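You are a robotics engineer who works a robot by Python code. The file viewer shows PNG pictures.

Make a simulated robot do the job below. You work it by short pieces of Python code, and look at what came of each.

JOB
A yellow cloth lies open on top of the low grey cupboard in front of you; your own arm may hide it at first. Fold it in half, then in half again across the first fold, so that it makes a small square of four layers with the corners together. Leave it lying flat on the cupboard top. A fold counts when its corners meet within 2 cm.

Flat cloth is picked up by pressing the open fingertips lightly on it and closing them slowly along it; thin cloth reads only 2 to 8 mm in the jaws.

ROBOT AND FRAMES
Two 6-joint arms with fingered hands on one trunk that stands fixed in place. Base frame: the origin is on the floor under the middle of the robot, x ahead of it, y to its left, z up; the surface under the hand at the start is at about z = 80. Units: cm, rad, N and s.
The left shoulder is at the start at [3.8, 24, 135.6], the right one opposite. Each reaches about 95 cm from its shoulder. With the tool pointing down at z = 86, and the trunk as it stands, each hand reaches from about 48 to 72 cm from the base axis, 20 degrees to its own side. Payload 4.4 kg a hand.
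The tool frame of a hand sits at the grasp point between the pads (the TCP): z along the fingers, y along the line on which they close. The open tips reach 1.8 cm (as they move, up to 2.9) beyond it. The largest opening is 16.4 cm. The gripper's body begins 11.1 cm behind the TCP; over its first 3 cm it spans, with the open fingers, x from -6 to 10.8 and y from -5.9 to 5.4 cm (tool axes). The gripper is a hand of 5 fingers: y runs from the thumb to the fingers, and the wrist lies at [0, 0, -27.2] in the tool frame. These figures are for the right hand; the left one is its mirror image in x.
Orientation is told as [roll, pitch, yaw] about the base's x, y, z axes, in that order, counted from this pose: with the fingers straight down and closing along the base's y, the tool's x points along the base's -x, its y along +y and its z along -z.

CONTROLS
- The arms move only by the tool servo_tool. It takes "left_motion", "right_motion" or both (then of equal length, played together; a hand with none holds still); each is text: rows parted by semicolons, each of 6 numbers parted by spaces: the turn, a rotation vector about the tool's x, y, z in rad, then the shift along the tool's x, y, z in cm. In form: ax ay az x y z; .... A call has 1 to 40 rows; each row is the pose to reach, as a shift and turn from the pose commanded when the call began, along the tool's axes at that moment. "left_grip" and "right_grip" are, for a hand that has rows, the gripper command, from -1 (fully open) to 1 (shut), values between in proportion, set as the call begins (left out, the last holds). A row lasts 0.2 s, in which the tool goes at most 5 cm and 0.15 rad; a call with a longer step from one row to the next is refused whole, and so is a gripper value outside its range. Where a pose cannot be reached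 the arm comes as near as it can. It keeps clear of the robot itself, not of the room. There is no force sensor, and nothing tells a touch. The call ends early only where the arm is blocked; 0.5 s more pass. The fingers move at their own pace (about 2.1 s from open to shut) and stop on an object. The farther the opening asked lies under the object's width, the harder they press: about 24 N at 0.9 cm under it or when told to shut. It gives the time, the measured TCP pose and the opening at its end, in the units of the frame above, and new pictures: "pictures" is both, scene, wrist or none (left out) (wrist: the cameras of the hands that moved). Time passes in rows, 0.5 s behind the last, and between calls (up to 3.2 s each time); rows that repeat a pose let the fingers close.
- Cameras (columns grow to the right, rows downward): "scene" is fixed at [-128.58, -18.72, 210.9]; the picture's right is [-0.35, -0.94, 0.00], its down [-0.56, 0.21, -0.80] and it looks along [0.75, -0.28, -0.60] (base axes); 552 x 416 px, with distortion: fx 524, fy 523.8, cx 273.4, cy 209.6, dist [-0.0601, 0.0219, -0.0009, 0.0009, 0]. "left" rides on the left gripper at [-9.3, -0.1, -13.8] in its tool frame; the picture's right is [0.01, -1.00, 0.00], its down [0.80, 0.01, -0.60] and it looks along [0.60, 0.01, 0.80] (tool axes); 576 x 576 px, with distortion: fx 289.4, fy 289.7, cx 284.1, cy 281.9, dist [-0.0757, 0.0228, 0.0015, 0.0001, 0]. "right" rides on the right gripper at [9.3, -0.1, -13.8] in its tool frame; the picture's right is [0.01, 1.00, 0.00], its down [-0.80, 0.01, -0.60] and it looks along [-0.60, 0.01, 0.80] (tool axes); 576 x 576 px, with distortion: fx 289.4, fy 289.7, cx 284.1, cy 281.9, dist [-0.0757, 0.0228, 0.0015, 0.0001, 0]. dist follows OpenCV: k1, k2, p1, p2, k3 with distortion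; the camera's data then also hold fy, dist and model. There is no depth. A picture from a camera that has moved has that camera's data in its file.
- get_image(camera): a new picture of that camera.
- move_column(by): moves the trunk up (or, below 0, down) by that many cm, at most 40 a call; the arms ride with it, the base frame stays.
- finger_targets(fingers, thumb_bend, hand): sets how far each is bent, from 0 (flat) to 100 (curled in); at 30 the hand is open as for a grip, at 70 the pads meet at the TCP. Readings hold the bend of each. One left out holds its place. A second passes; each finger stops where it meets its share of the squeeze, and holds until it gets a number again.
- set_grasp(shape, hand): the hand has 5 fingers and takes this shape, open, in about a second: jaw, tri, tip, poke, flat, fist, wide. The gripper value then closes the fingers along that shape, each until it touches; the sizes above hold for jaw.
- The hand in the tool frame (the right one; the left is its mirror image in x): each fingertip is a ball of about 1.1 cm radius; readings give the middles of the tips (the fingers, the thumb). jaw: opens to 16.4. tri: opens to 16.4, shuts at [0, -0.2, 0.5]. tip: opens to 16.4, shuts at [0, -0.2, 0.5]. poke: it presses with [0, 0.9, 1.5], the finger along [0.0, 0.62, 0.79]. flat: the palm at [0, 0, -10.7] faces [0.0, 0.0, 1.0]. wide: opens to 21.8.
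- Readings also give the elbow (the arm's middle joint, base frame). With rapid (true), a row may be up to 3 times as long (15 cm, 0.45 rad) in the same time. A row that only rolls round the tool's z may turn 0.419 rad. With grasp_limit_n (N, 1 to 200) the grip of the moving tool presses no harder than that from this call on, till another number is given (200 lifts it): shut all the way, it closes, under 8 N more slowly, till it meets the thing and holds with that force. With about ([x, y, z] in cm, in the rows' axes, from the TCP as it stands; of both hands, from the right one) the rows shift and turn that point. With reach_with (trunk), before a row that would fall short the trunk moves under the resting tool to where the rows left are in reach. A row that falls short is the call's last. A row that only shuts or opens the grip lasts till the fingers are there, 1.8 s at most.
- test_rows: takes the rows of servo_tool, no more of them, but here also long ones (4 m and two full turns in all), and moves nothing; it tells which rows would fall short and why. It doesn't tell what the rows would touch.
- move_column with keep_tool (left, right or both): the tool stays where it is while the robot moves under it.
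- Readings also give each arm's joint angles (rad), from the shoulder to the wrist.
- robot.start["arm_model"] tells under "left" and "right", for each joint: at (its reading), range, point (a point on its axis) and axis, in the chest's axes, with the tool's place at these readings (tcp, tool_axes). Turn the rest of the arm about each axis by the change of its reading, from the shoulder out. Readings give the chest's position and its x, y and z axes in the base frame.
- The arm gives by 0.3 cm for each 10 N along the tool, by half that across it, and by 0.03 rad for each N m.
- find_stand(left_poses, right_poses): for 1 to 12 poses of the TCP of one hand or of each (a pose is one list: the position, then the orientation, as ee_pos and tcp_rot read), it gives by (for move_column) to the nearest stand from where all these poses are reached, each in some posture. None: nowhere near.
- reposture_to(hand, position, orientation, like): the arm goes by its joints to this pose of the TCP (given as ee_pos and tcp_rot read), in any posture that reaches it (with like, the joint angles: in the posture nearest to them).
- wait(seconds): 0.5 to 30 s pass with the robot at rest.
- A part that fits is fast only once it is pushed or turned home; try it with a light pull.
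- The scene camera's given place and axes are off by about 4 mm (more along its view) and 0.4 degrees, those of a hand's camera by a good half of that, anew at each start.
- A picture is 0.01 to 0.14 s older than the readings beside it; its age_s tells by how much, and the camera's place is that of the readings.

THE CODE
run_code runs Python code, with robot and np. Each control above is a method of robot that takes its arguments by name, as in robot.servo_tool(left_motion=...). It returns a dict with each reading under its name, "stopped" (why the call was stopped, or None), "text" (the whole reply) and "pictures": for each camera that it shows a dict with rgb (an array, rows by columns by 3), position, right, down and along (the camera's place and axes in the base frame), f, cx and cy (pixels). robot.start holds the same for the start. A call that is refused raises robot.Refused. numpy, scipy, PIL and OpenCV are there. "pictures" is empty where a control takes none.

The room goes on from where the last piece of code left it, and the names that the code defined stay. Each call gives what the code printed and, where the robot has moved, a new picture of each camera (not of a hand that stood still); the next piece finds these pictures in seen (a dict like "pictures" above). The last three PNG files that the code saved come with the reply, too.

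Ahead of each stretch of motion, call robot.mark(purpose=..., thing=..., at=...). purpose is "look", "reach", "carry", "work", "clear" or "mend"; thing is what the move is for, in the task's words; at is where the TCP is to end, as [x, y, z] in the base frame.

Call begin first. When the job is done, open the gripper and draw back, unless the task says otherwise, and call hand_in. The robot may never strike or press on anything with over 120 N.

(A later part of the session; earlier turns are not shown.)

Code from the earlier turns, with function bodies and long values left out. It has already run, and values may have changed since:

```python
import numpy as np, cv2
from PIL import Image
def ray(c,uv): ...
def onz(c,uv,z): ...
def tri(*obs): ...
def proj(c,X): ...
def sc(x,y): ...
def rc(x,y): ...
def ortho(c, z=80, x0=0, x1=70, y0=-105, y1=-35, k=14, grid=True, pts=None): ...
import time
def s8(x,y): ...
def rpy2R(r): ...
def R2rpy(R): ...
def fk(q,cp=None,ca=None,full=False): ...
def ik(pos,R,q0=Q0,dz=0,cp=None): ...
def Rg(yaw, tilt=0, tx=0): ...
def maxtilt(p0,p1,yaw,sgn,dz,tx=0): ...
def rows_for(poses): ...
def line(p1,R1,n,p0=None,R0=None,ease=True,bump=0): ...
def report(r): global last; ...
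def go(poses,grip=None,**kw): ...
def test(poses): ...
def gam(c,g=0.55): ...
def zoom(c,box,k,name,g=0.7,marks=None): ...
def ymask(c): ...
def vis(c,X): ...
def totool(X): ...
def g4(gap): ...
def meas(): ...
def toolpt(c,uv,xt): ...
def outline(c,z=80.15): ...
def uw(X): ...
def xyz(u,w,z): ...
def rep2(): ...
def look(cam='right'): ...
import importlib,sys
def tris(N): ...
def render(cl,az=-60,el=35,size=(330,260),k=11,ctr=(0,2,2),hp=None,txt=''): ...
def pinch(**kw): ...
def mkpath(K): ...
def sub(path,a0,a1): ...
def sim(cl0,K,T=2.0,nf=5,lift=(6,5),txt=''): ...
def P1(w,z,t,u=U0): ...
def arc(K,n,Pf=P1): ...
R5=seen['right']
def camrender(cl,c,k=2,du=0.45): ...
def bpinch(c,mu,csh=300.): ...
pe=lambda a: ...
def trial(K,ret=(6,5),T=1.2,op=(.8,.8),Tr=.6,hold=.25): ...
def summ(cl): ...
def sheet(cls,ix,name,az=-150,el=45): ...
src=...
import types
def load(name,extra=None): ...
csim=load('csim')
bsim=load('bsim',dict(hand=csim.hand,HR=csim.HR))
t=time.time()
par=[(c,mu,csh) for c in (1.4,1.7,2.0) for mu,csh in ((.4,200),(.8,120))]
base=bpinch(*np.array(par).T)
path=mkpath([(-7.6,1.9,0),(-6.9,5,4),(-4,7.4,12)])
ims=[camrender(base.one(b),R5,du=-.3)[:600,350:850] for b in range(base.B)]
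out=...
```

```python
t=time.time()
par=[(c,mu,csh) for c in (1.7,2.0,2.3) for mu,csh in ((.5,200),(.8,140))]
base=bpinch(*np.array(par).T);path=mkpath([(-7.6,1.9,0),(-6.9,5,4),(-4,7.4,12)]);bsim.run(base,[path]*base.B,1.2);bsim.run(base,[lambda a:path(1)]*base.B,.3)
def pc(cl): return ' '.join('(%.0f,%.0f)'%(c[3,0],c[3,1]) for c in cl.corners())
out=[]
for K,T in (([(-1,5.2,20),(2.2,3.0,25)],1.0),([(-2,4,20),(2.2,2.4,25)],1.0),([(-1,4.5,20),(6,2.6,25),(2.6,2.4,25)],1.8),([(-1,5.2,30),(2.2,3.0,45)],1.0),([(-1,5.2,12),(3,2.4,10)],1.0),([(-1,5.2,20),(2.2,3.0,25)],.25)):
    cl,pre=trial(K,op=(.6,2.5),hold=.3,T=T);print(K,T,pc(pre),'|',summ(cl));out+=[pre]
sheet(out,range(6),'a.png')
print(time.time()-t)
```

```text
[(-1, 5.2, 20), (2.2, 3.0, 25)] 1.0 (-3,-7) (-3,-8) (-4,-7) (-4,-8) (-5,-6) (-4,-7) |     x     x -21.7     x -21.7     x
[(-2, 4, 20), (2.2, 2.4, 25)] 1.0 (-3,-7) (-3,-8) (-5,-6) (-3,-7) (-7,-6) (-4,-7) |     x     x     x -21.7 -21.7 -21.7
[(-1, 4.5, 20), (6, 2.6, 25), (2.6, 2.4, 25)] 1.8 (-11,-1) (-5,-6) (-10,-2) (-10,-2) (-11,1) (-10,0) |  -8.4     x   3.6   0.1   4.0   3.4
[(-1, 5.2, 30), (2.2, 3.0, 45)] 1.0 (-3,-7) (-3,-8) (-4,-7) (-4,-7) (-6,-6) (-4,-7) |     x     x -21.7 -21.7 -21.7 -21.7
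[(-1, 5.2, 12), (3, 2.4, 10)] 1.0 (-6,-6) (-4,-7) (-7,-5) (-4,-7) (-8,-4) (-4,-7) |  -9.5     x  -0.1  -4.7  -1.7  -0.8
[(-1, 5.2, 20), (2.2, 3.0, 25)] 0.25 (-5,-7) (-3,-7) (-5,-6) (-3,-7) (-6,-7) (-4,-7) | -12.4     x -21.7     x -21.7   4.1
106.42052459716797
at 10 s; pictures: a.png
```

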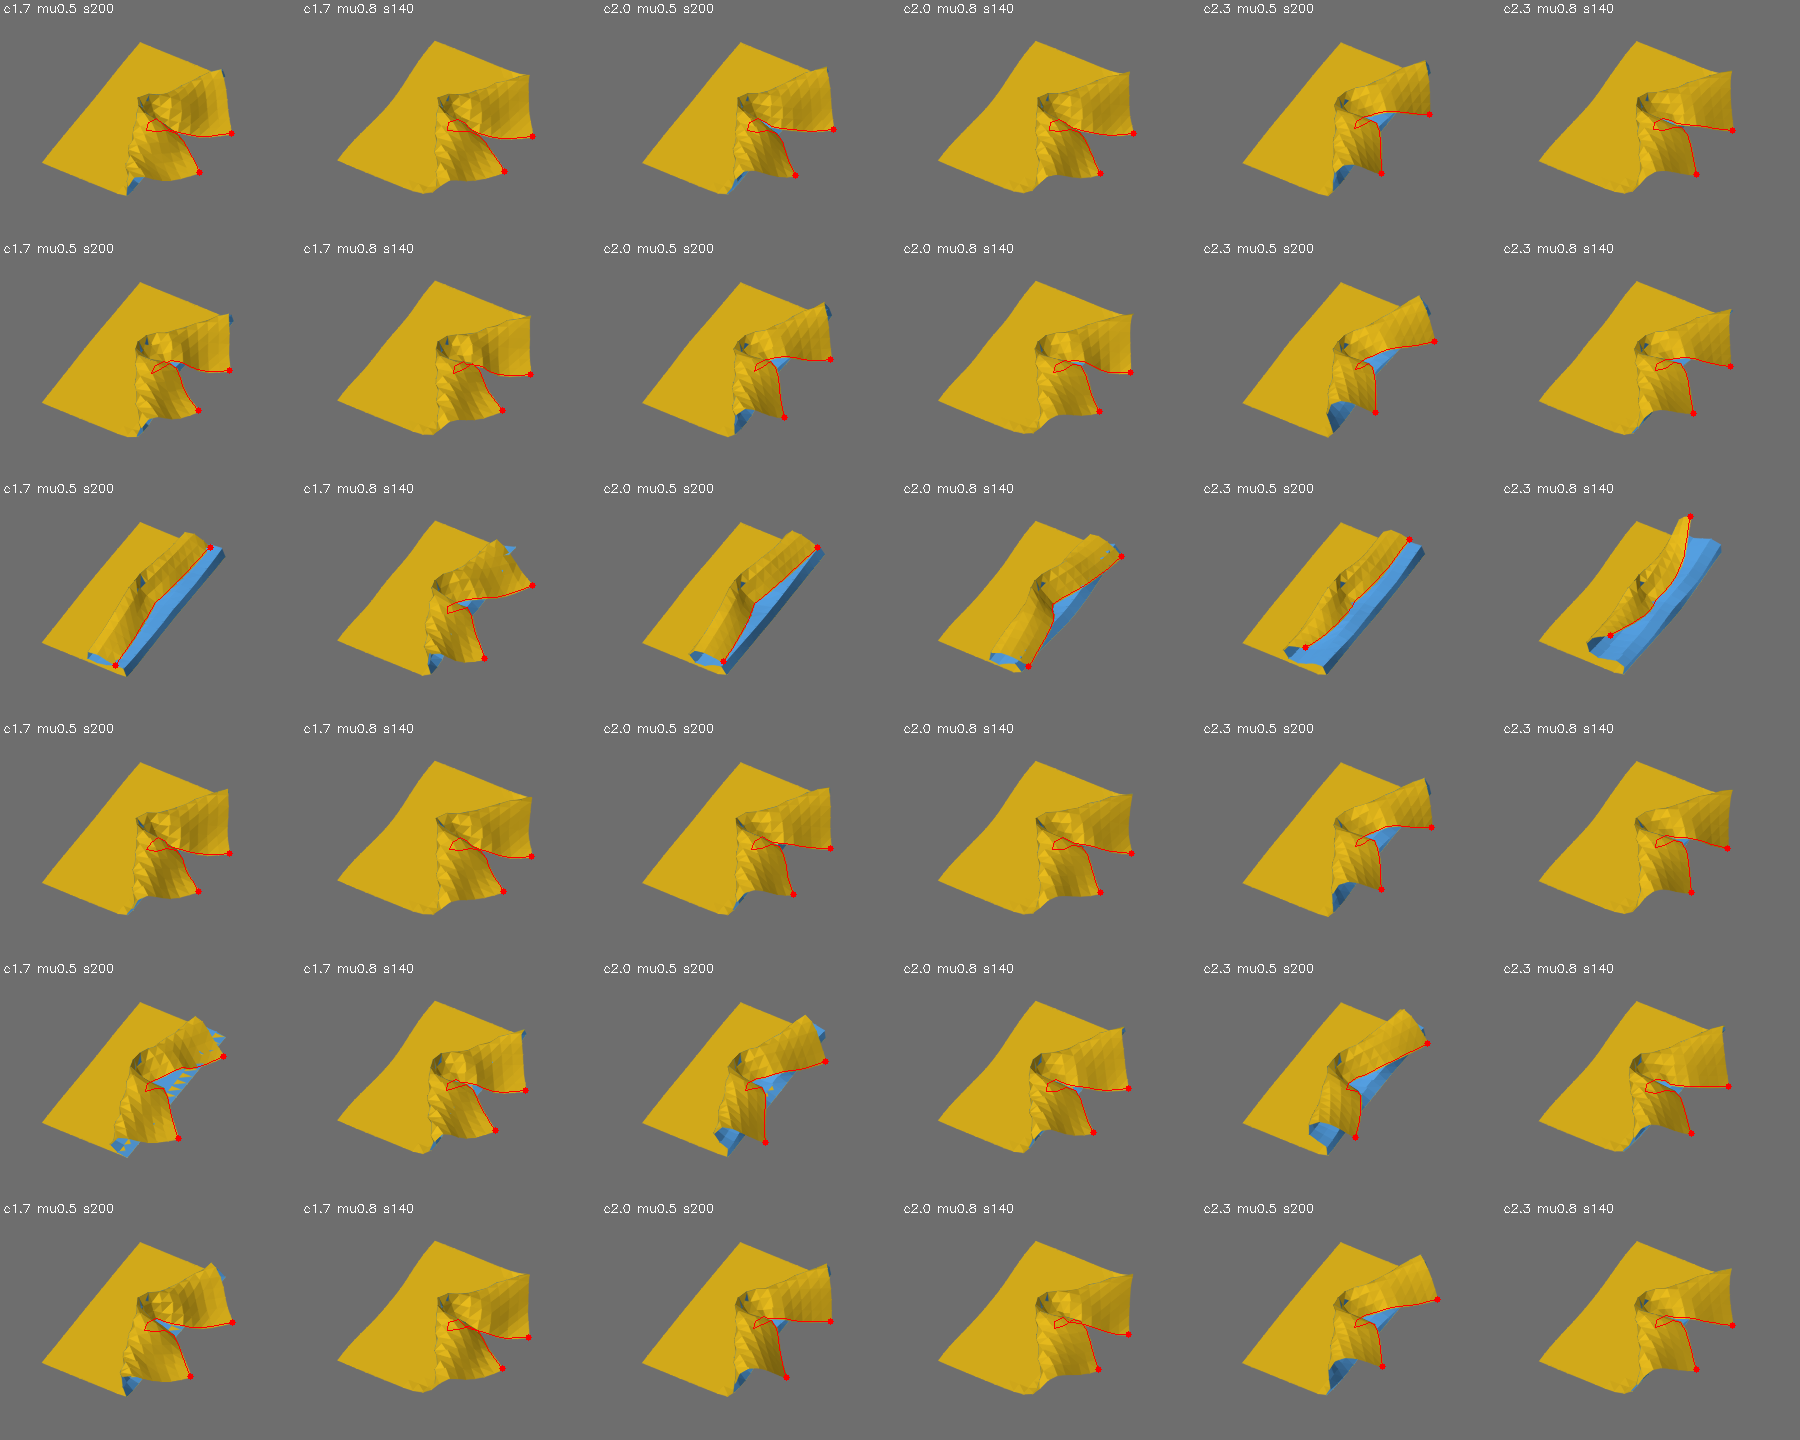

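```python
U0=0.45
ps=arc([(-4,7.6,12),(-1,4.9,12),(3.5,3.0,12)],7)
test(ps)
robot.mark(purpose='work',thing='yellow cloth: first fold',at=ps[-1][0].tolist())
r=go(ps);rep2()
def shots(box=(60,0,576,400),k=2.6):
    global Rc,Sc
    Rc=look('right')['pictures']['right'];Sc=look('scene')['pictures']['scene']
    zoom(Rc,box,k,'a.png',0.6);zoom(Sc,(205,160,305,250),11,'b.png',0.6)
shots()
```

```text
every row is in reach
right fingertips at the last pose, as now bent (base frame): [[33.2, -64.5, 82.0], [35.8, -65.8, 82.0], [38.2, -67.2, 82.1], [40.8, -68.6, 82.1], [35.9, -68.6, 82.9]]
t 12.1 stopped None pos [ 36.59 -67.02  83.01] err [-0.13 -0.05 -0.14] rot err [ 0.26 -0.48 -0.07] gap 0.0 bend [71.0, 70.0]
 tips [[4.32, 0.79, 0.68], [1.48, 0.81, 0.61], [-1.43, 0.82, 0.68], [-4.25, 0.82, 0.68], [0.01, -1.69, 0.45]] q [0.073, 0.953, 0.0, 1.311, -2.393, 1.539, 1.892]
 tips world [[33.1, -64.41, 82.14], [35.61, -65.73, 82.23], [38.17, -67.13, 82.18], [40.64, -68.48, 82.21], [35.75, -68.55, 82.93]]
 tcp uw [0.41 3.39 3.01] tips uw [[-3.9, 4.01, 2.14], [-1.07, 4.05, 2.23], [1.85, 4.06, 2.18], [4.67, 4.06, 2.21], [0.41, 1.65, 2.93]]
at 12 s; pictures: scene, right, a.png, b.png
```

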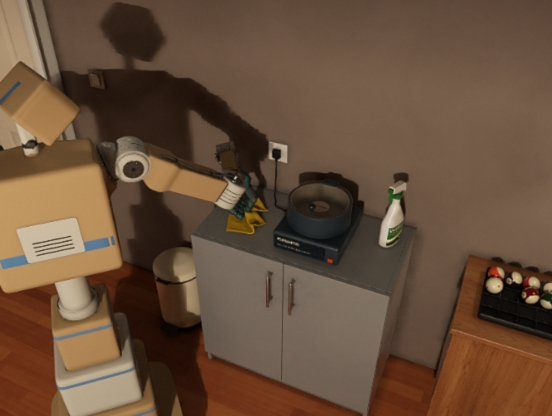

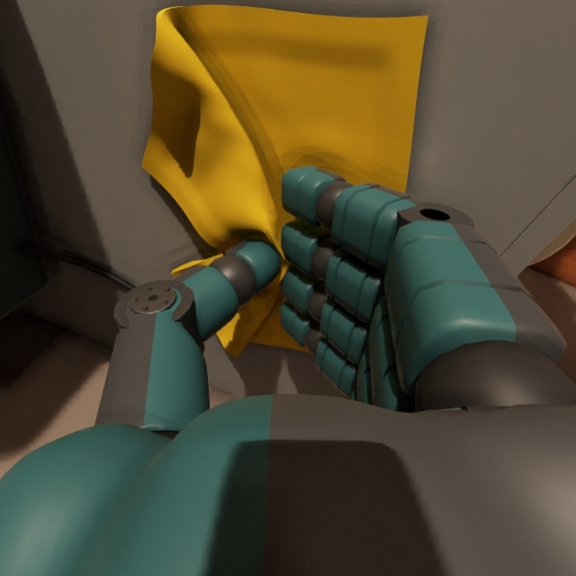

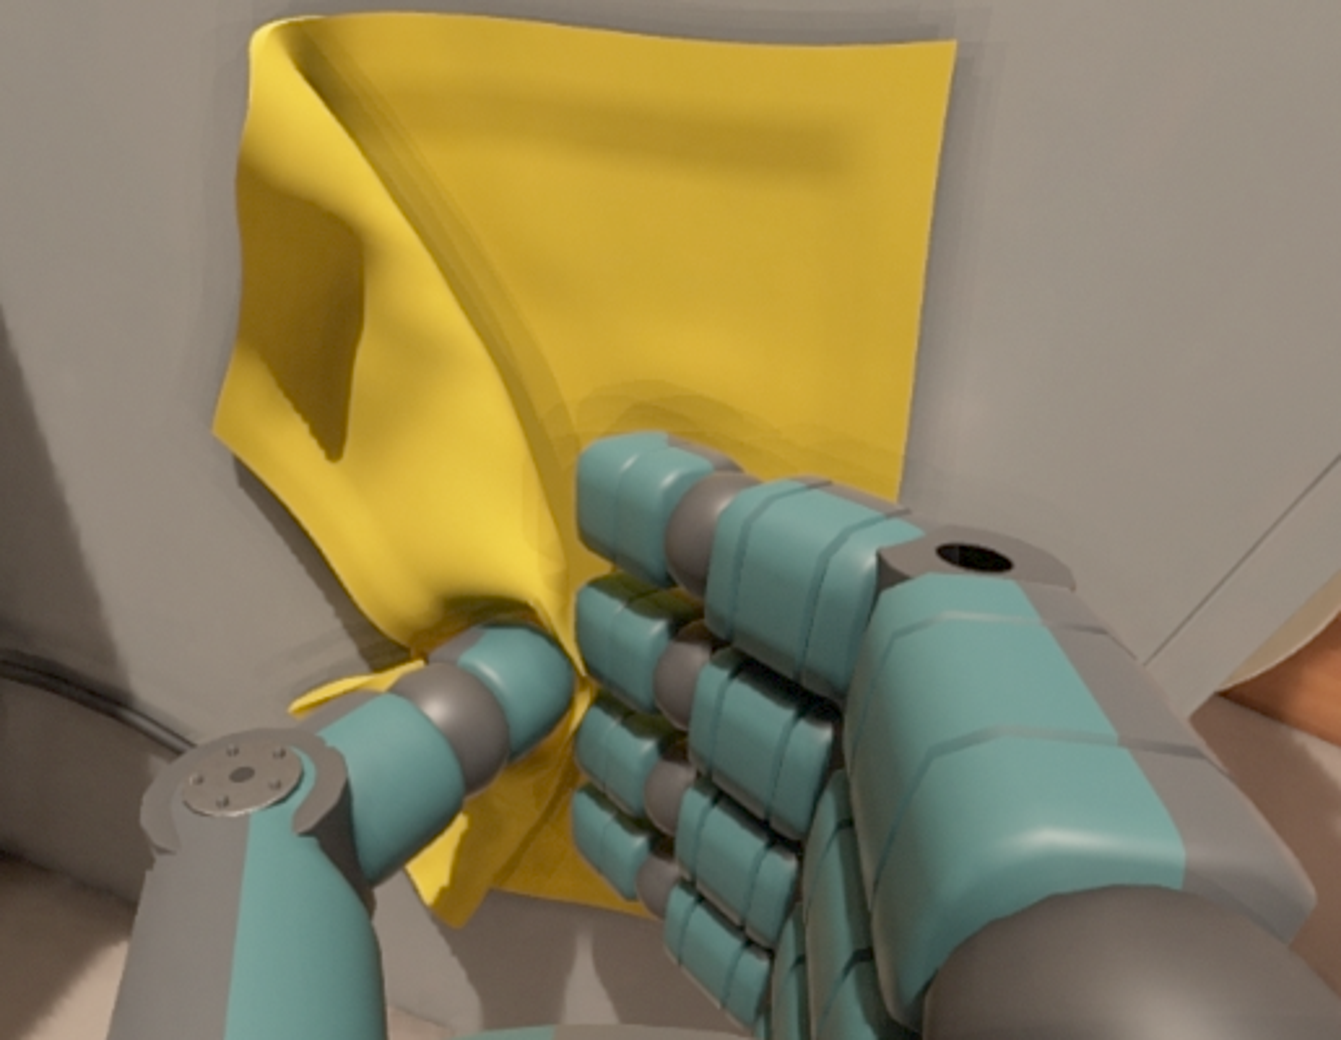

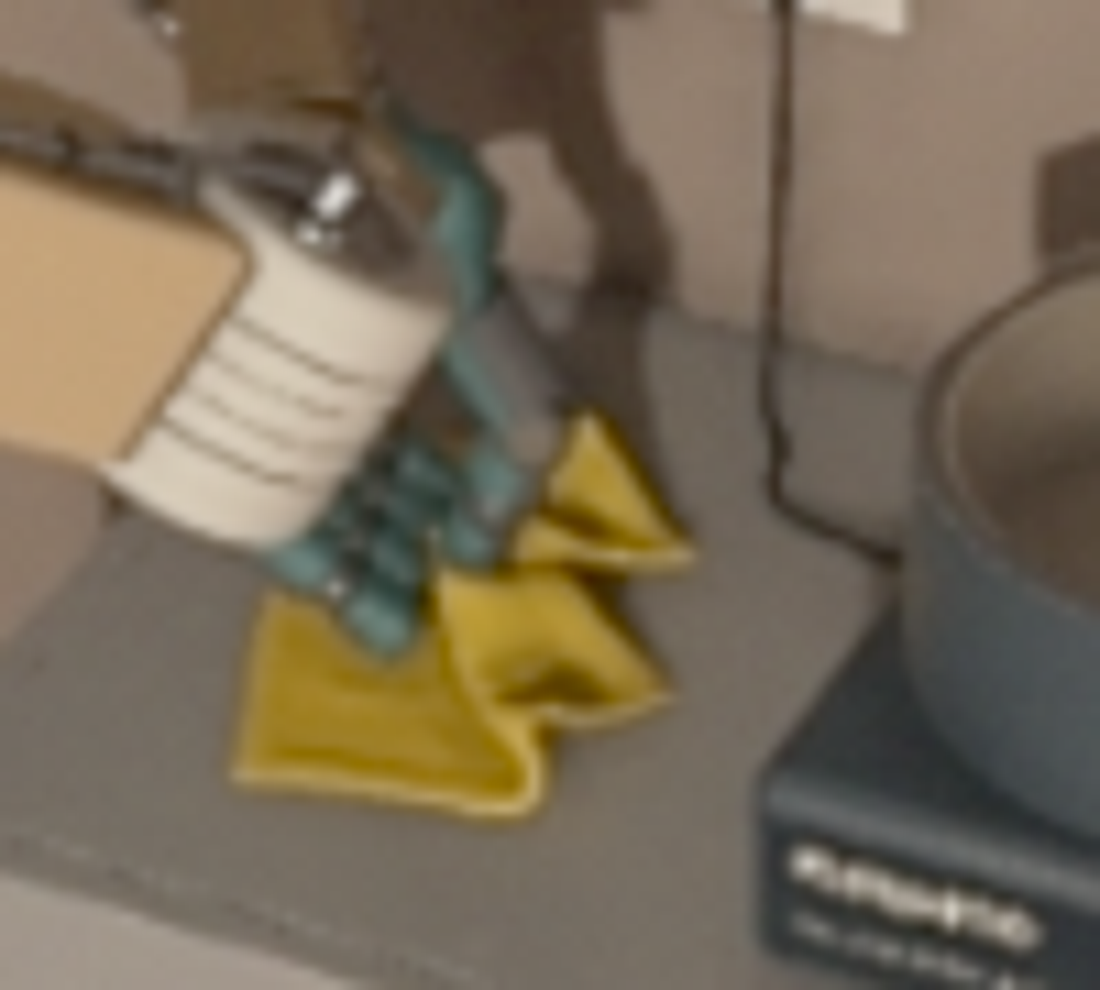

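```python
R6,S6=Rc,Sc
def ra(x,y,box=(60,0),k=2.6): return (box[0]+x/k-.5,box[1]+y/k-.5)
def sb(x,y): return (205+x/11-.5,160+y/11-.5)
print('A',uw(onz(R6,ra(957,40),80.15)))
x,e=tri((R6,ra(212,432)),(S6,sb(678,697)));print('D',uw(x),e,uw(onz(R6,ra(212,432),80.3)))
x,e=tri((R6,ra(288,711)),(S6,sb(698,555)));print('C',uw(x),e,uw(onz(R6,ra(288,711),80.3)))
x,e=tri((R6,ra(250,42)),(S6,sb(537,755)));print('fold near',uw(x),e)
x,e=tri((R6,ra(455,928)),(S6,sb(590,410)));print('fold far',uw(x),e)
t=time.time()
par=[(c,mu,csh) for c in (1.5,1.8,2.1,2.4) for mu,csh in ((.4,160),(.8,160),(.6,300))]
base=bpinch(*np.array(par).T);path=mkpath([(-7.6,1.9,0),(-6.9,5,4),(-4,7.4,12)]);bsim.run(base,[path]*base.B,1.2);bsim.run(base,[lambda a:path(1)]*base.B,.3)
path=mkpath([(-4,7.4,12),(-1,4.7,12),(3.4,2.85,12)]);bsim.run(base,[path]*base.B,1.4);bsim.run(base,[lambda a:path(1)]*base.B,.4)
for p_,cc in zip(par,base.corners()): print(p_,cc[0].round(1),cc[3].round(1))
ims=[camrender(base.one(b),R6,du=0)[:700,230:730] for b in range(base.B)]
Image.fromarray(np.vstack([np.hstack(ims[k::3]) for k in range(3)])).save('c.png');print(time.time()-t)
```

```text
A [-10.99   8.57   0.15]
D [-3.77 -6.78 -0.17] [0.11, 0.11] [-4.   -6.31  0.3 ]
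C [ 4.34 -6.31  0.27] [0.1, 0.1] [ 4.19 -6.2   0.3 ]
fold near [-10.72  -2.66   2.09] [0.26, 0.26]
fold far [11.29 -1.07  1.64] [0.03, 0.03]
(1.5, 0.4, 160) [-10.8   8.6   0. ] [-3.7 -6.1  0. ]
(1.5, 0.8, 160) [-10.8   9.    0. ] [-2.7 -6.4  0. ]
(1.5, 0.6, 300) [-10.8   8.5   0. ] [-10.2  -0.9   0.9]
(1.8, 0.4, 160) [-10.9   8.5   0. ] [-2.9 -6.4  0. ]
(1.8, 0.8, 160) [-10.8   9.    0. ] [-3.3 -6.3  0. ]
(1.8, 0.6, 300) [-10.8   8.5   0. ] [-10.2  -1.2   1.4]
(2.1, 0.4, 160) [-10.9   8.5   0. ] [-3.6 -6.4  0. ]
(2.1, 0.8, 160) [-10.8   8.9   0. ] [-3.7 -6.3  0. ]
(2.1, 0.6, 300) [-10.9   8.4   0. ] [-10.4  -0.8   1.5]
(2.4, 0.4, 160) [-10.9   8.5   0. ] [-5.3 -5.5  0.3]
(2.4, 0.8, 160) [-10.8   8.8   0. ] [-5.  -5.5  0.1]
(2.4, 0.6, 300) [-10.9   8.4   0. ] [-10.   -1.6   2.8]
34.53444147109985
at 12 s; pictures: none, as the robot has not moved
```

View /workdir/runs/start0/c.png

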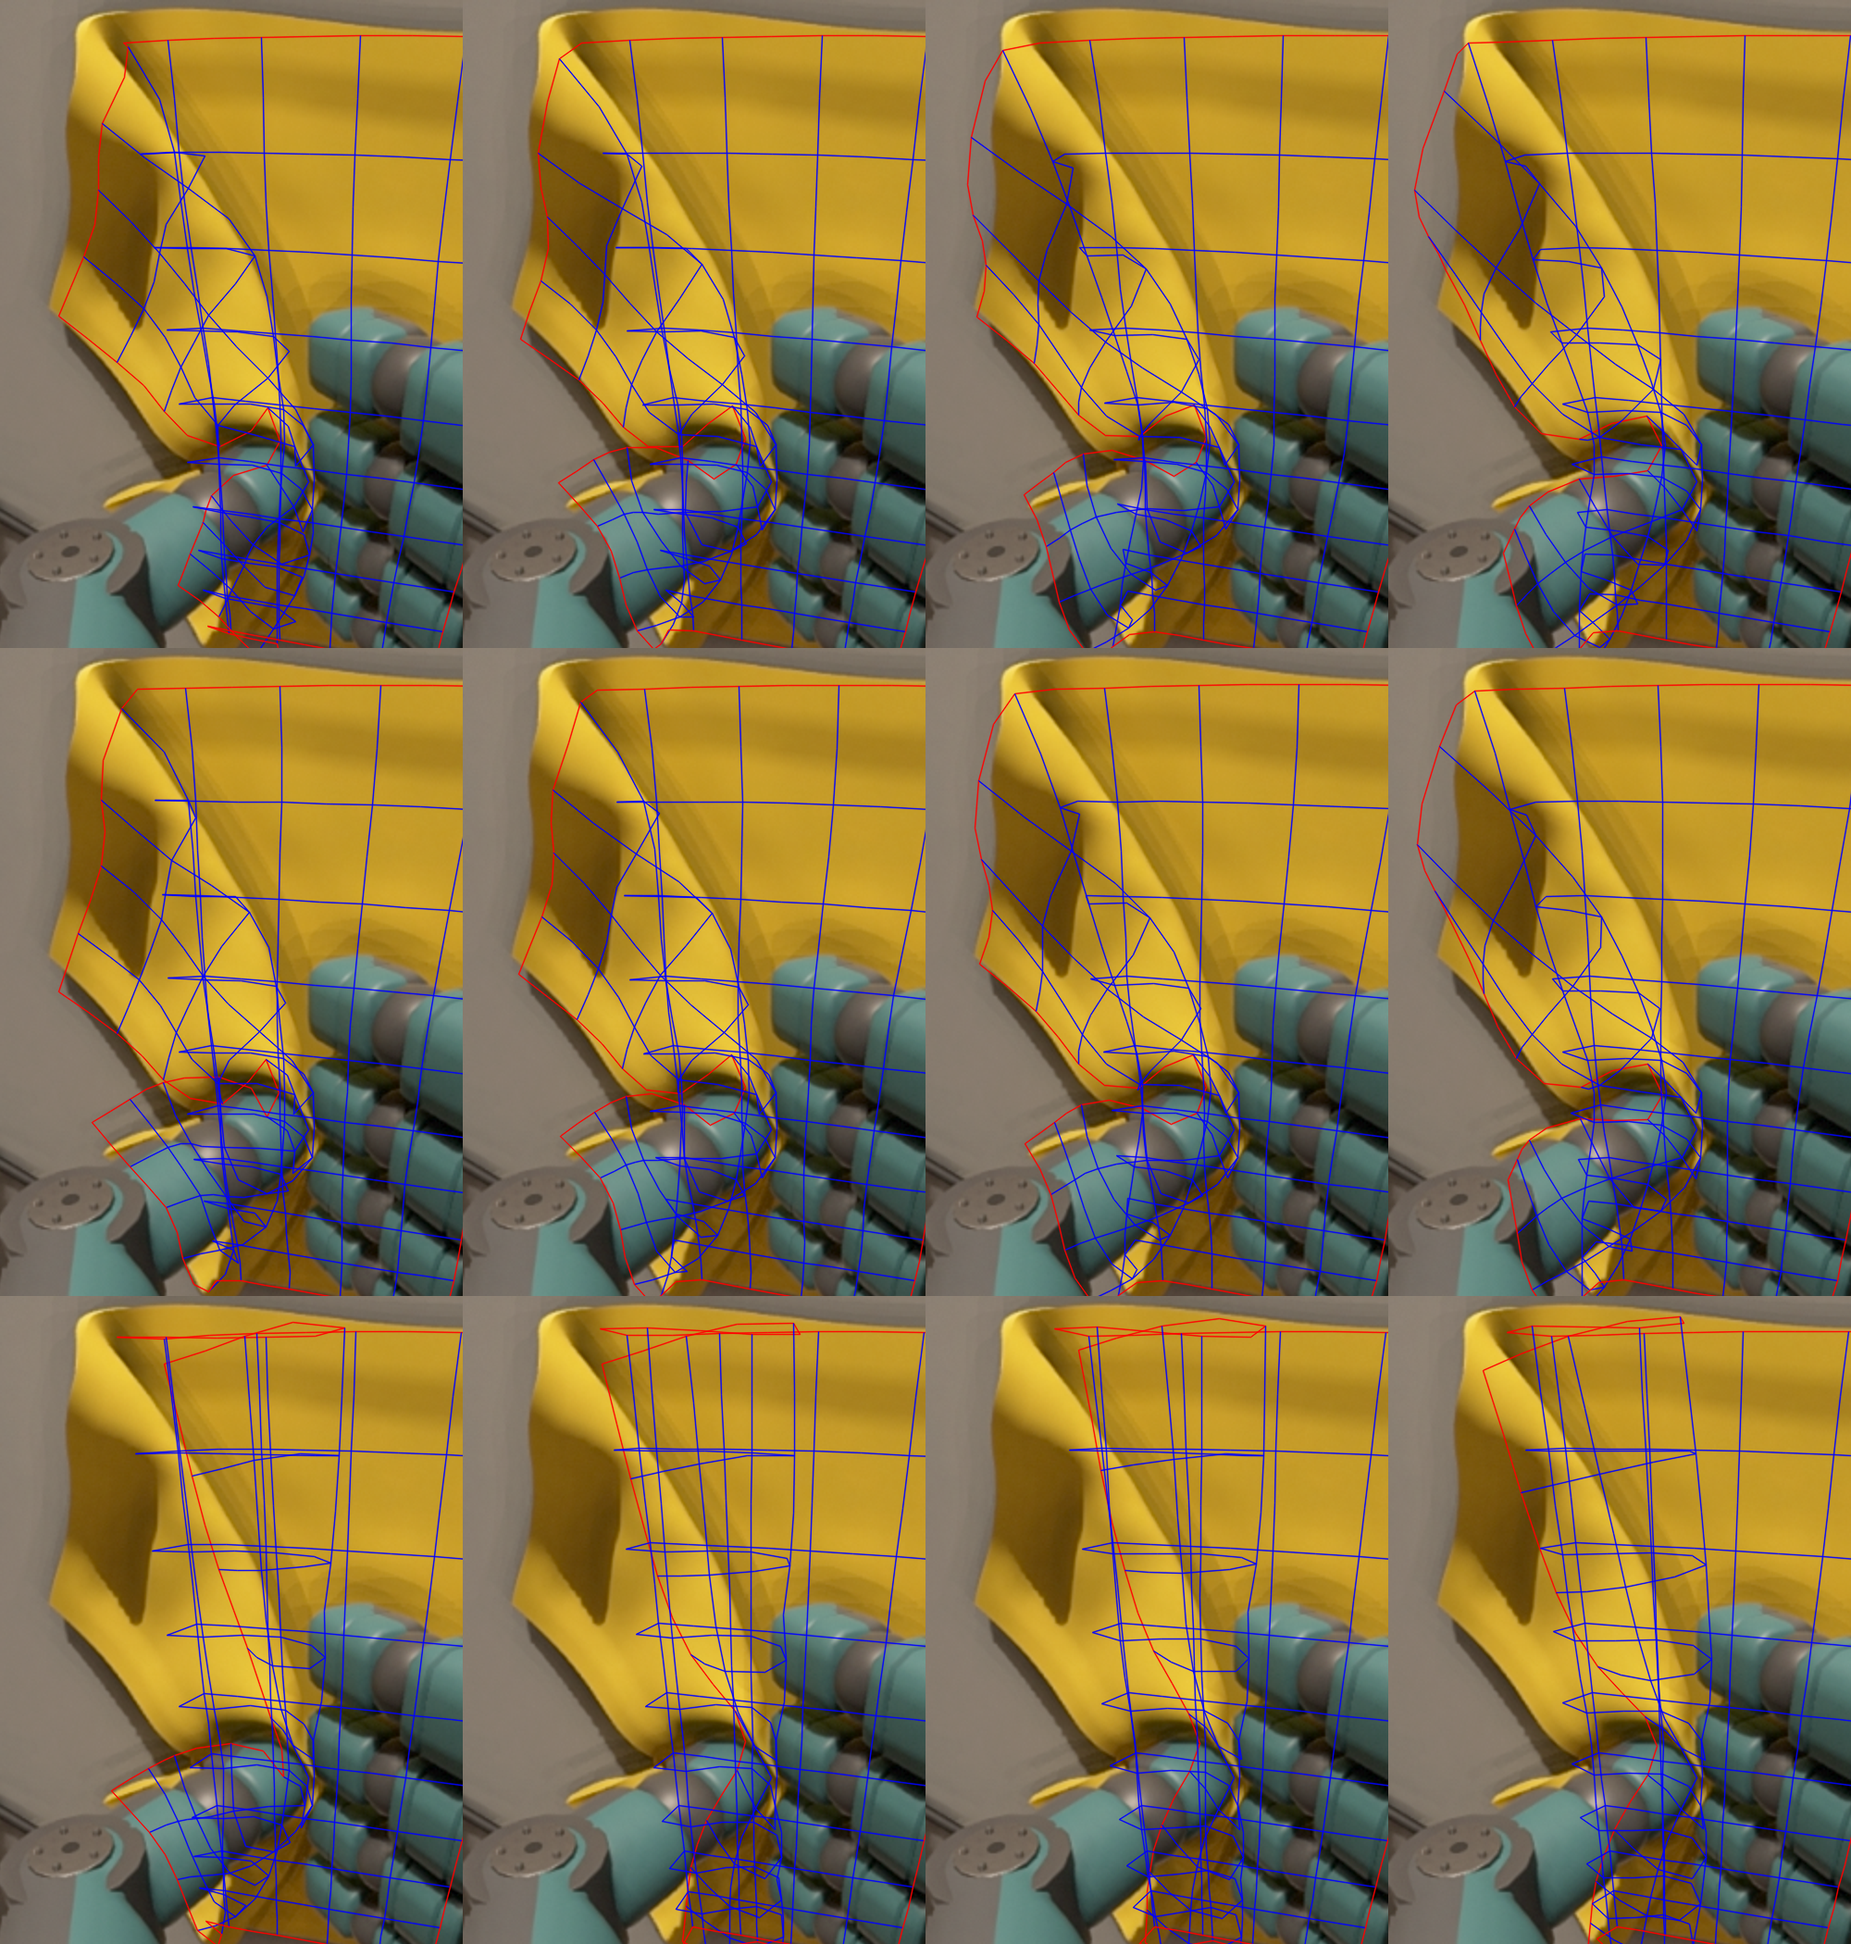

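```python
t=time.time()
par=[(1.8,.4,140),(1.8,.8,160),(2.0,.5,110),(2.0,.8,160),(2.1,.4,160),(2.0,1.1,180)]
base=bpinch(*np.array(par).T);path=mkpath([(-7.6,1.9,0),(-6.9,5,4),(-4,7.4,12)]);bsim.run(base,[path]*base.B,1.2);bsim.run(base,[lambda a:path(1)]*base.B,.3)
path=mkpath([(-4,7.4,12),(-1,4.7,12),(3.4,2.85,12)]);bsim.run(base,[path]*base.B,1.4);bsim.run(base,[lambda a:path(1)]*base.B,.4)
print(pc(base))
def mv(cl,K,T,hold=.3):
    cl=cl.take(range(cl.B));path=mkpath(K);bsim.run(cl,[path]*cl.B,T);bsim.run(cl,[lambda a:path(1)]*cl.B,hold);return cl
def foldw(cl):
    N=cl.N;X=cl.x.reshape(N,N,3,-1);return ' '.join('[A%.1f f%.1f/%.1f]'%(X[0,-1,1,b],X[0,6:,1,b].min(),X[9,6:,1,b].min()) for b in range(cl.B))
out=[];ST={}
c1=base;p0=(3.4,2.85,12)
for p1 in ((5.5,2.5,12),(7,2.5,12),(8.5,2.5,12)):
    c1=mv(c1,[p0,p1],.5);p0=p1;ST[p1]=c1;print(p1,pc(c1),foldw(c1));out.append(c1)
for p1 in list(ST):
    c2=mv(ST[p1],[p1,(2,2.5,12)],1.);print('back from',p1,pc(c2),foldw(c2));out.append(c2)
sheet(out,range(6),'a.png');print(time.time()-t)
```

```text
(-2,-7) (-3,-6) (-2,-7) (-4,-6) (-4,-6) (-4,-6)
(5.5, 2.5, 12) (-2,-4) (-4,-4) (-3,-4) (-9,-1) (-10,0) (-9,-1) [A8.6 f-1.4/-0.3] [A9.0 f-0.8/-0.6] [A8.8 f-1.4/0.4] [A8.9 f-0.5/-0.4] [A8.5 f-0.6/-0.4] [A9.1 f-0.3/-0.4]
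(7, 2.5, 12) (-11,4) (-7,-1) (-8,-0) (-11,3) (-10,3) (-11,3) [A8.6 f0.2/0.8] [A9.0 f-0.0/0.4] [A8.8 f-0.6/0.6] [A8.9 f0.1/0.4] [A8.5 f0.2/0.5] [A9.1 f0.2/0.3]
(8.5, 2.5, 12) (-11,5) (-11,5) (-11,5) (-11,5) (-10,4) (-10,5) [A8.6 f0.6/1.3] [A9.0 f0.8/1.0] [A8.9 f0.6/1.7] [A8.9 f0.8/1.1] [A8.5 f0.8/1.2] [A9.1 f0.9/1.0]
back from (5.5, 2.5, 12) (-10,-3) (-10,-3) (-4,-8) (-10,-2) (-11,-2) (-10,-2) [A8.6 f-2.2/-1.7] [A9.0 f-1.9/-2.1] [A8.8 f-3.5/-1.1] [A8.9 f-2.1/-2.1] [A8.5 f-2.4/-2.2] [A9.1 f-1.6/-2.1]
back from (7, 2.5, 12) (-11,-1) (-10,-3) (-10,-2) (-11,-1) (-11,-1) (-11,0) [A8.6 f-2.2/-2.2] [A9.0 f-1.8/-2.1] [A8.9 f-1.9/-2.0] [A8.9 f-2.1/-2.2] [A8.5 f-2.5/-2.3] [A9.1 f-1.6/-2.1]
back from (8.5, 2.5, 12) (-11,-1) (-10,-2) (-11,-1) (-11,-1) (-11,-1) (-11,-1) [A8.6 f-2.3/-2.2] [A9.0 f-1.8/-2.1] [A8.9 f-2.4/-2.1] [A8.9 f-1.8/-2.1] [A8.5 f-2.4/-2.3] [A9.1 f-1.4/-0.9]
65.13575291633606
at 12 s; pictures: a.png
```

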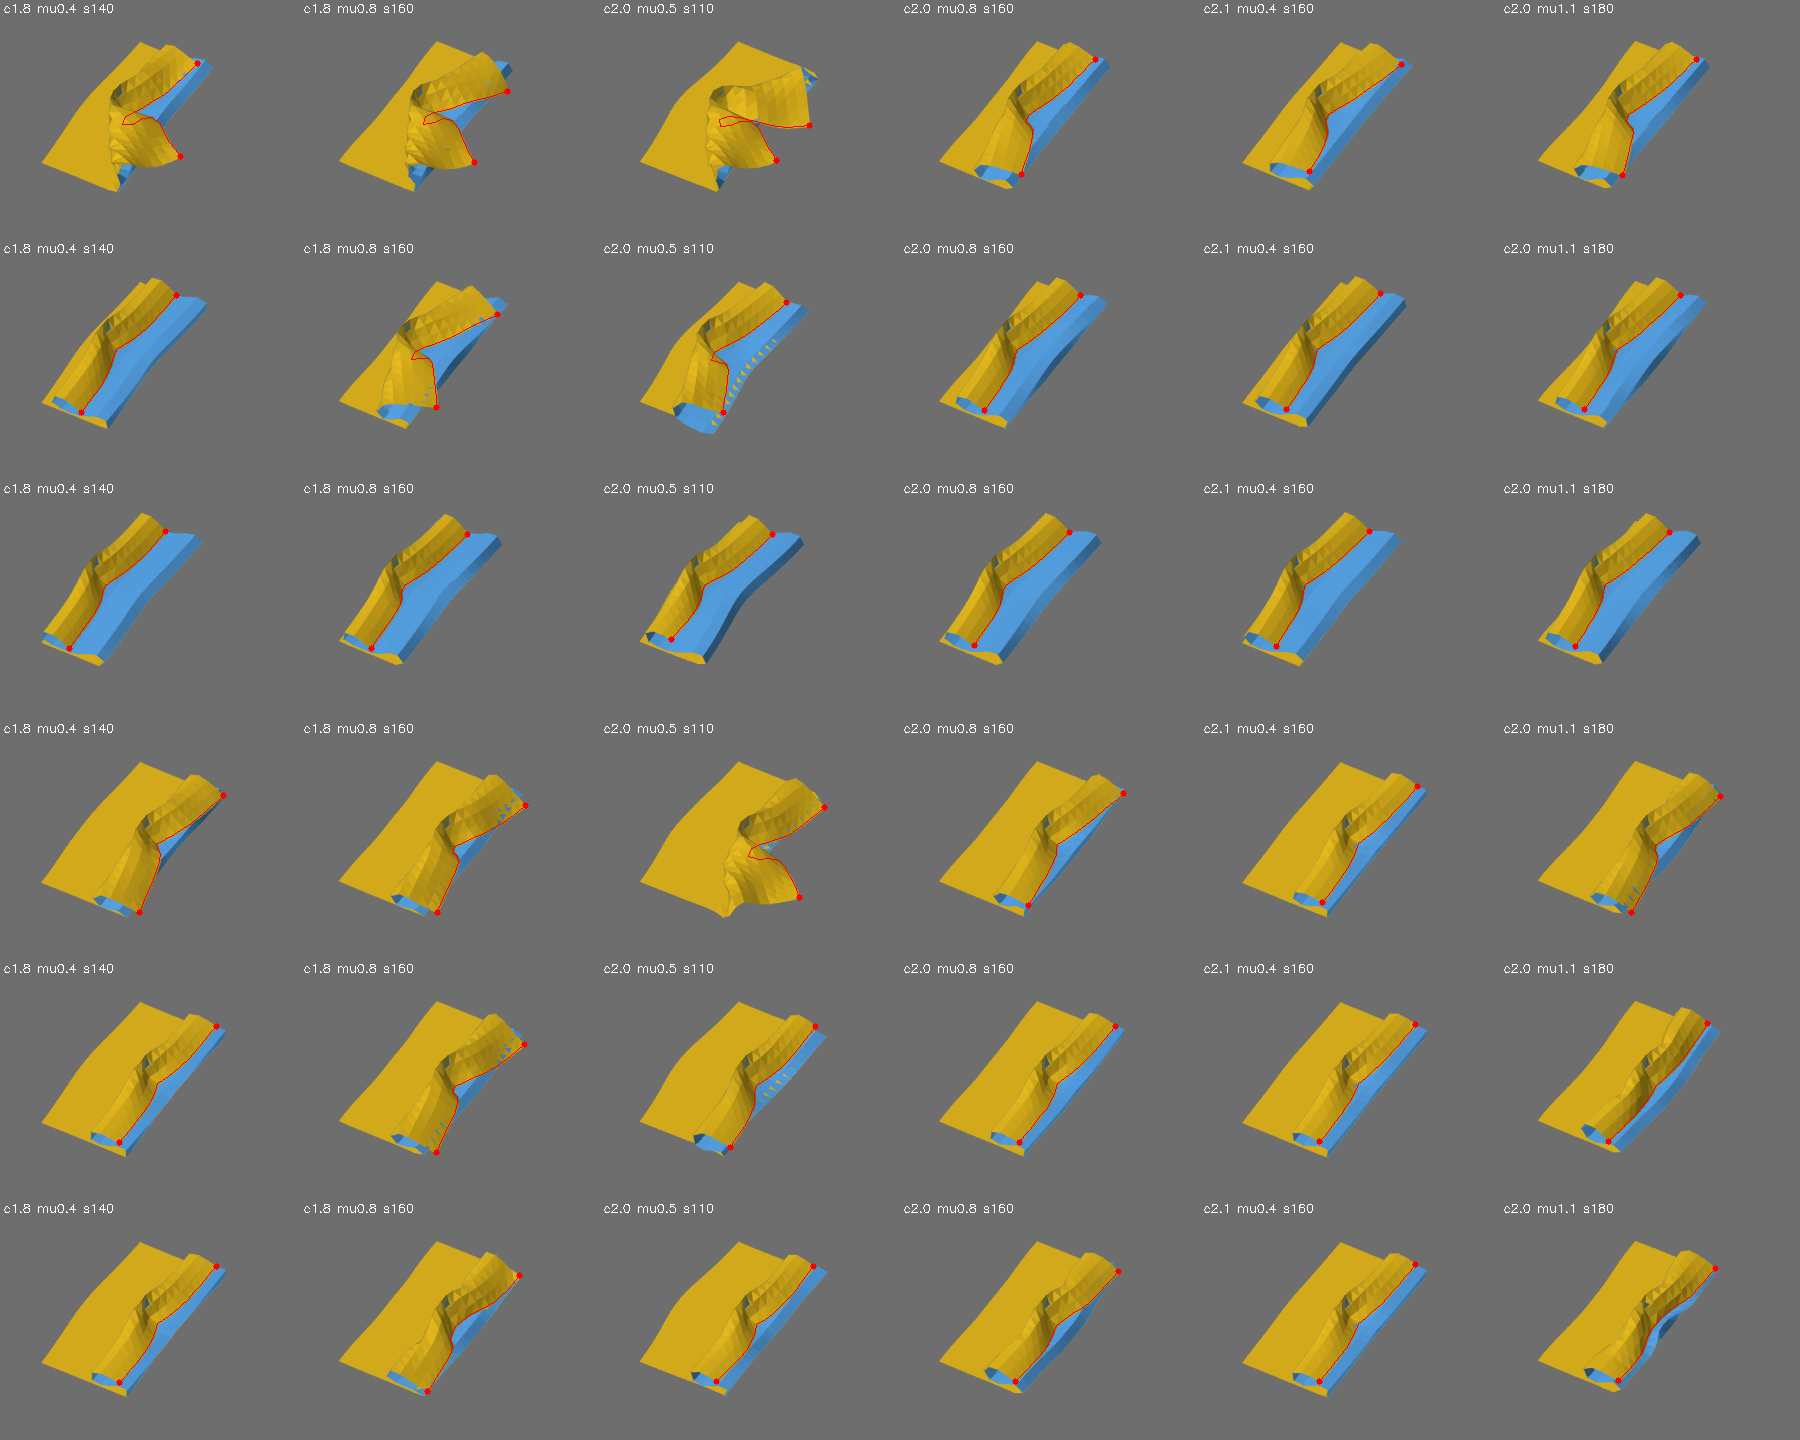

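View /workdir/runs/start0/a.png

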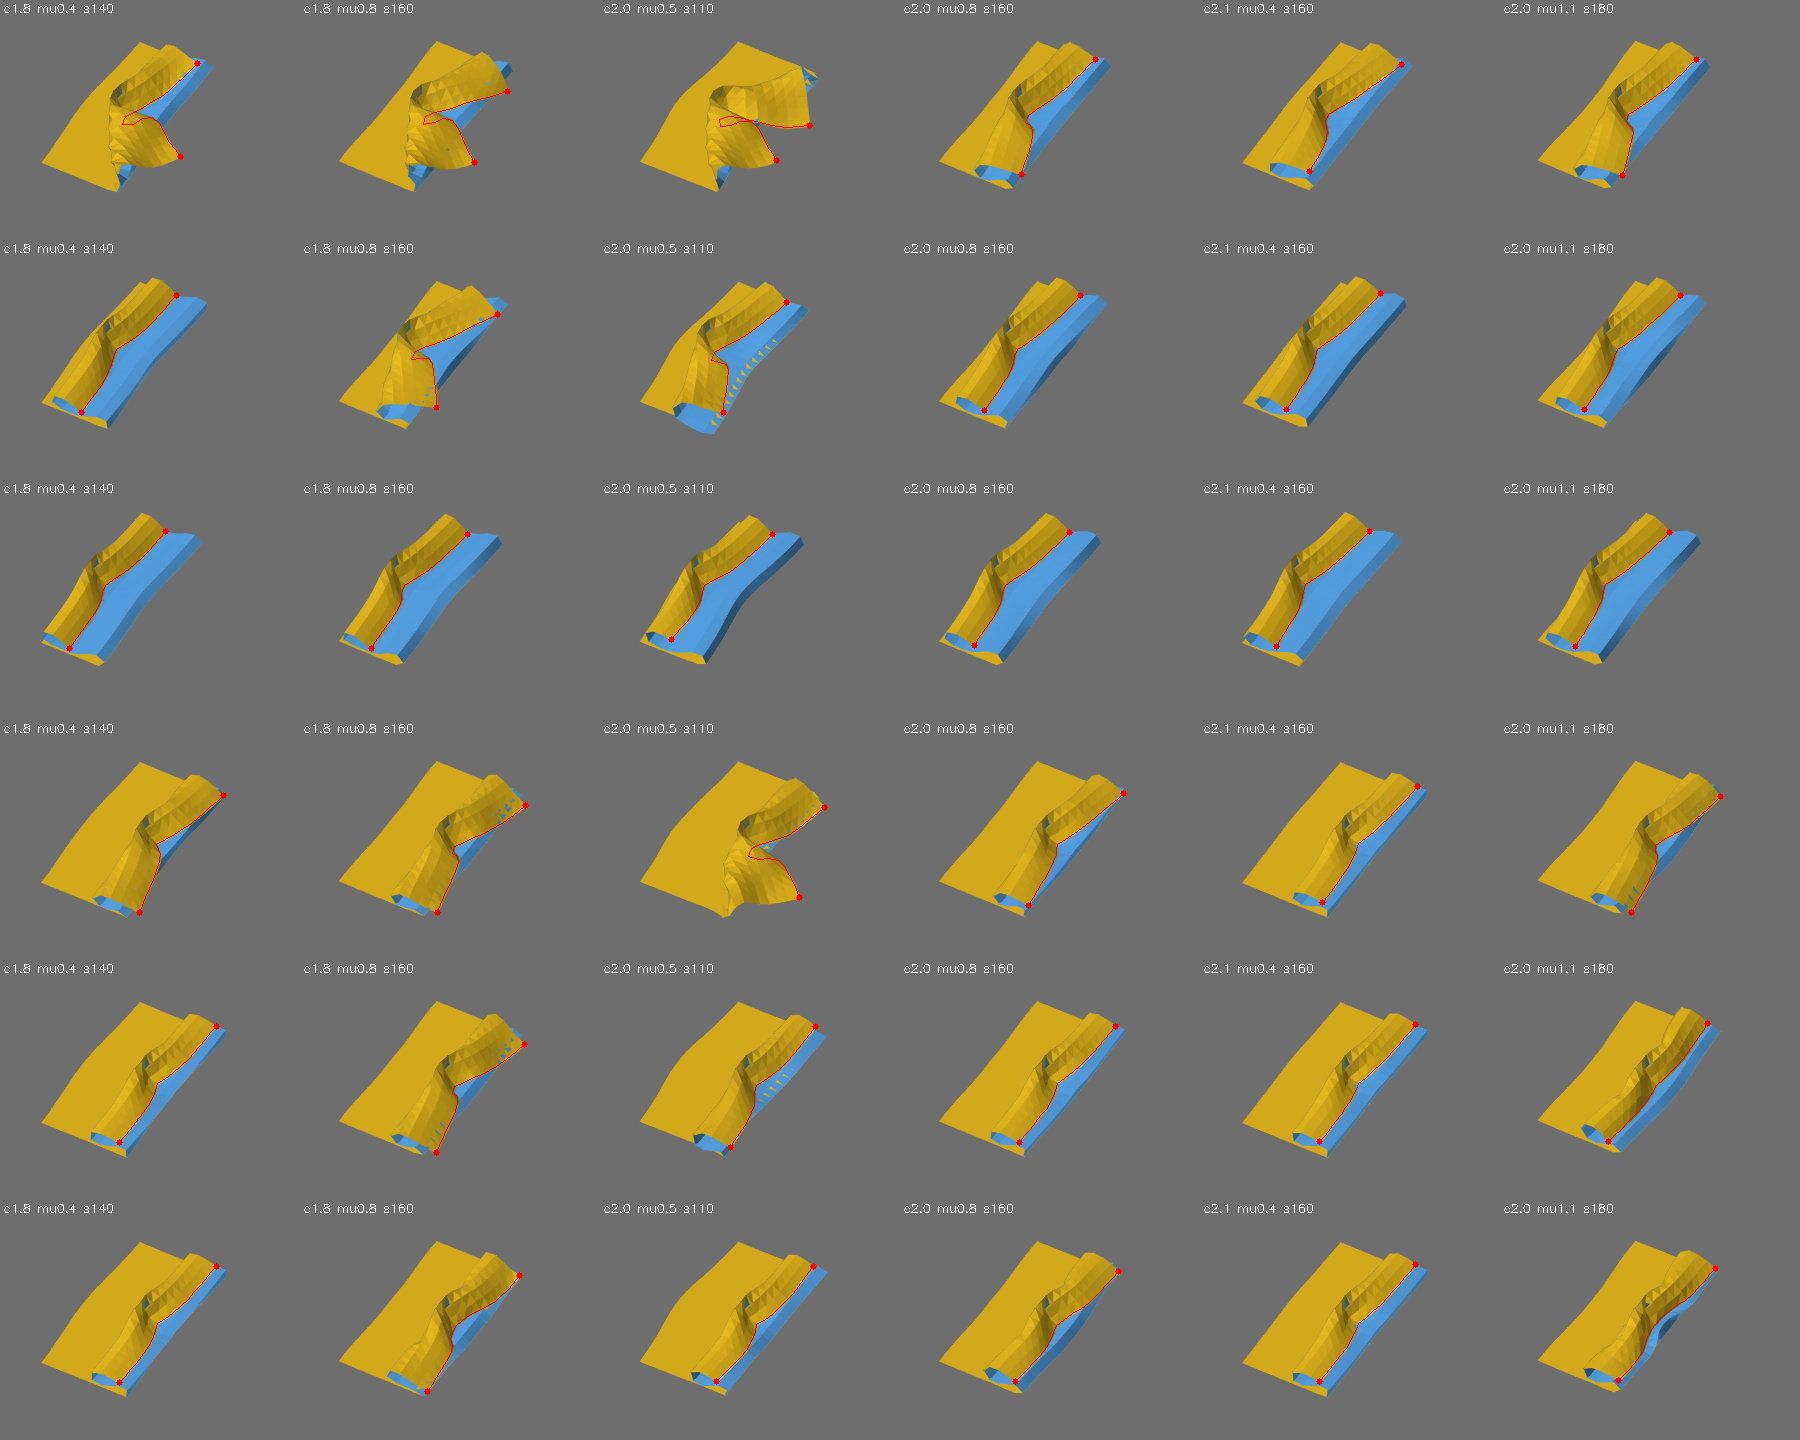

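```python
ps=arc([(3.5,3.0,12),(5.5,2.85,12),(7.5,2.8,12)],4)
robot.mark(purpose='work',thing='yellow cloth: first fold, draw the corners out',at=ps[-1][0].tolist())
r=go(ps);rep2();shots()
```

```text
t 13.4 stopped None pos [ 38.55 -63.51  82.74] err [-0.09 -0.05 -0.21] rot err [ 0.2  -0.4   0.03] gap 0.0 bend [71.0, 70.0]
 tips [[4.32, 0.79, 0.68], [1.48, 0.81, 0.61], [-1.43, 0.82, 0.68], [-4.25, 0.82, 0.68], [0.01, -1.69, 0.45]] q [0.108, 0.887, 0.0, 1.358, -2.463, 1.599, 1.937]
 tips world [[35.07, -60.89, 81.88], [37.57, -62.22, 81.96], [40.13, -63.62, 81.91], [42.6, -64.97, 81.93], [37.7, -65.04, 82.66]]
 tcp uw [0.44 7.41 2.74] tips uw [[-3.87, 8.04, 1.88], [-1.03, 8.08, 1.96], [1.88, 8.07, 1.91], [4.7, 8.08, 1.93], [0.44, 5.67, 2.66]]
at 13 s; pictures: scene, right, a.png, b.png
```

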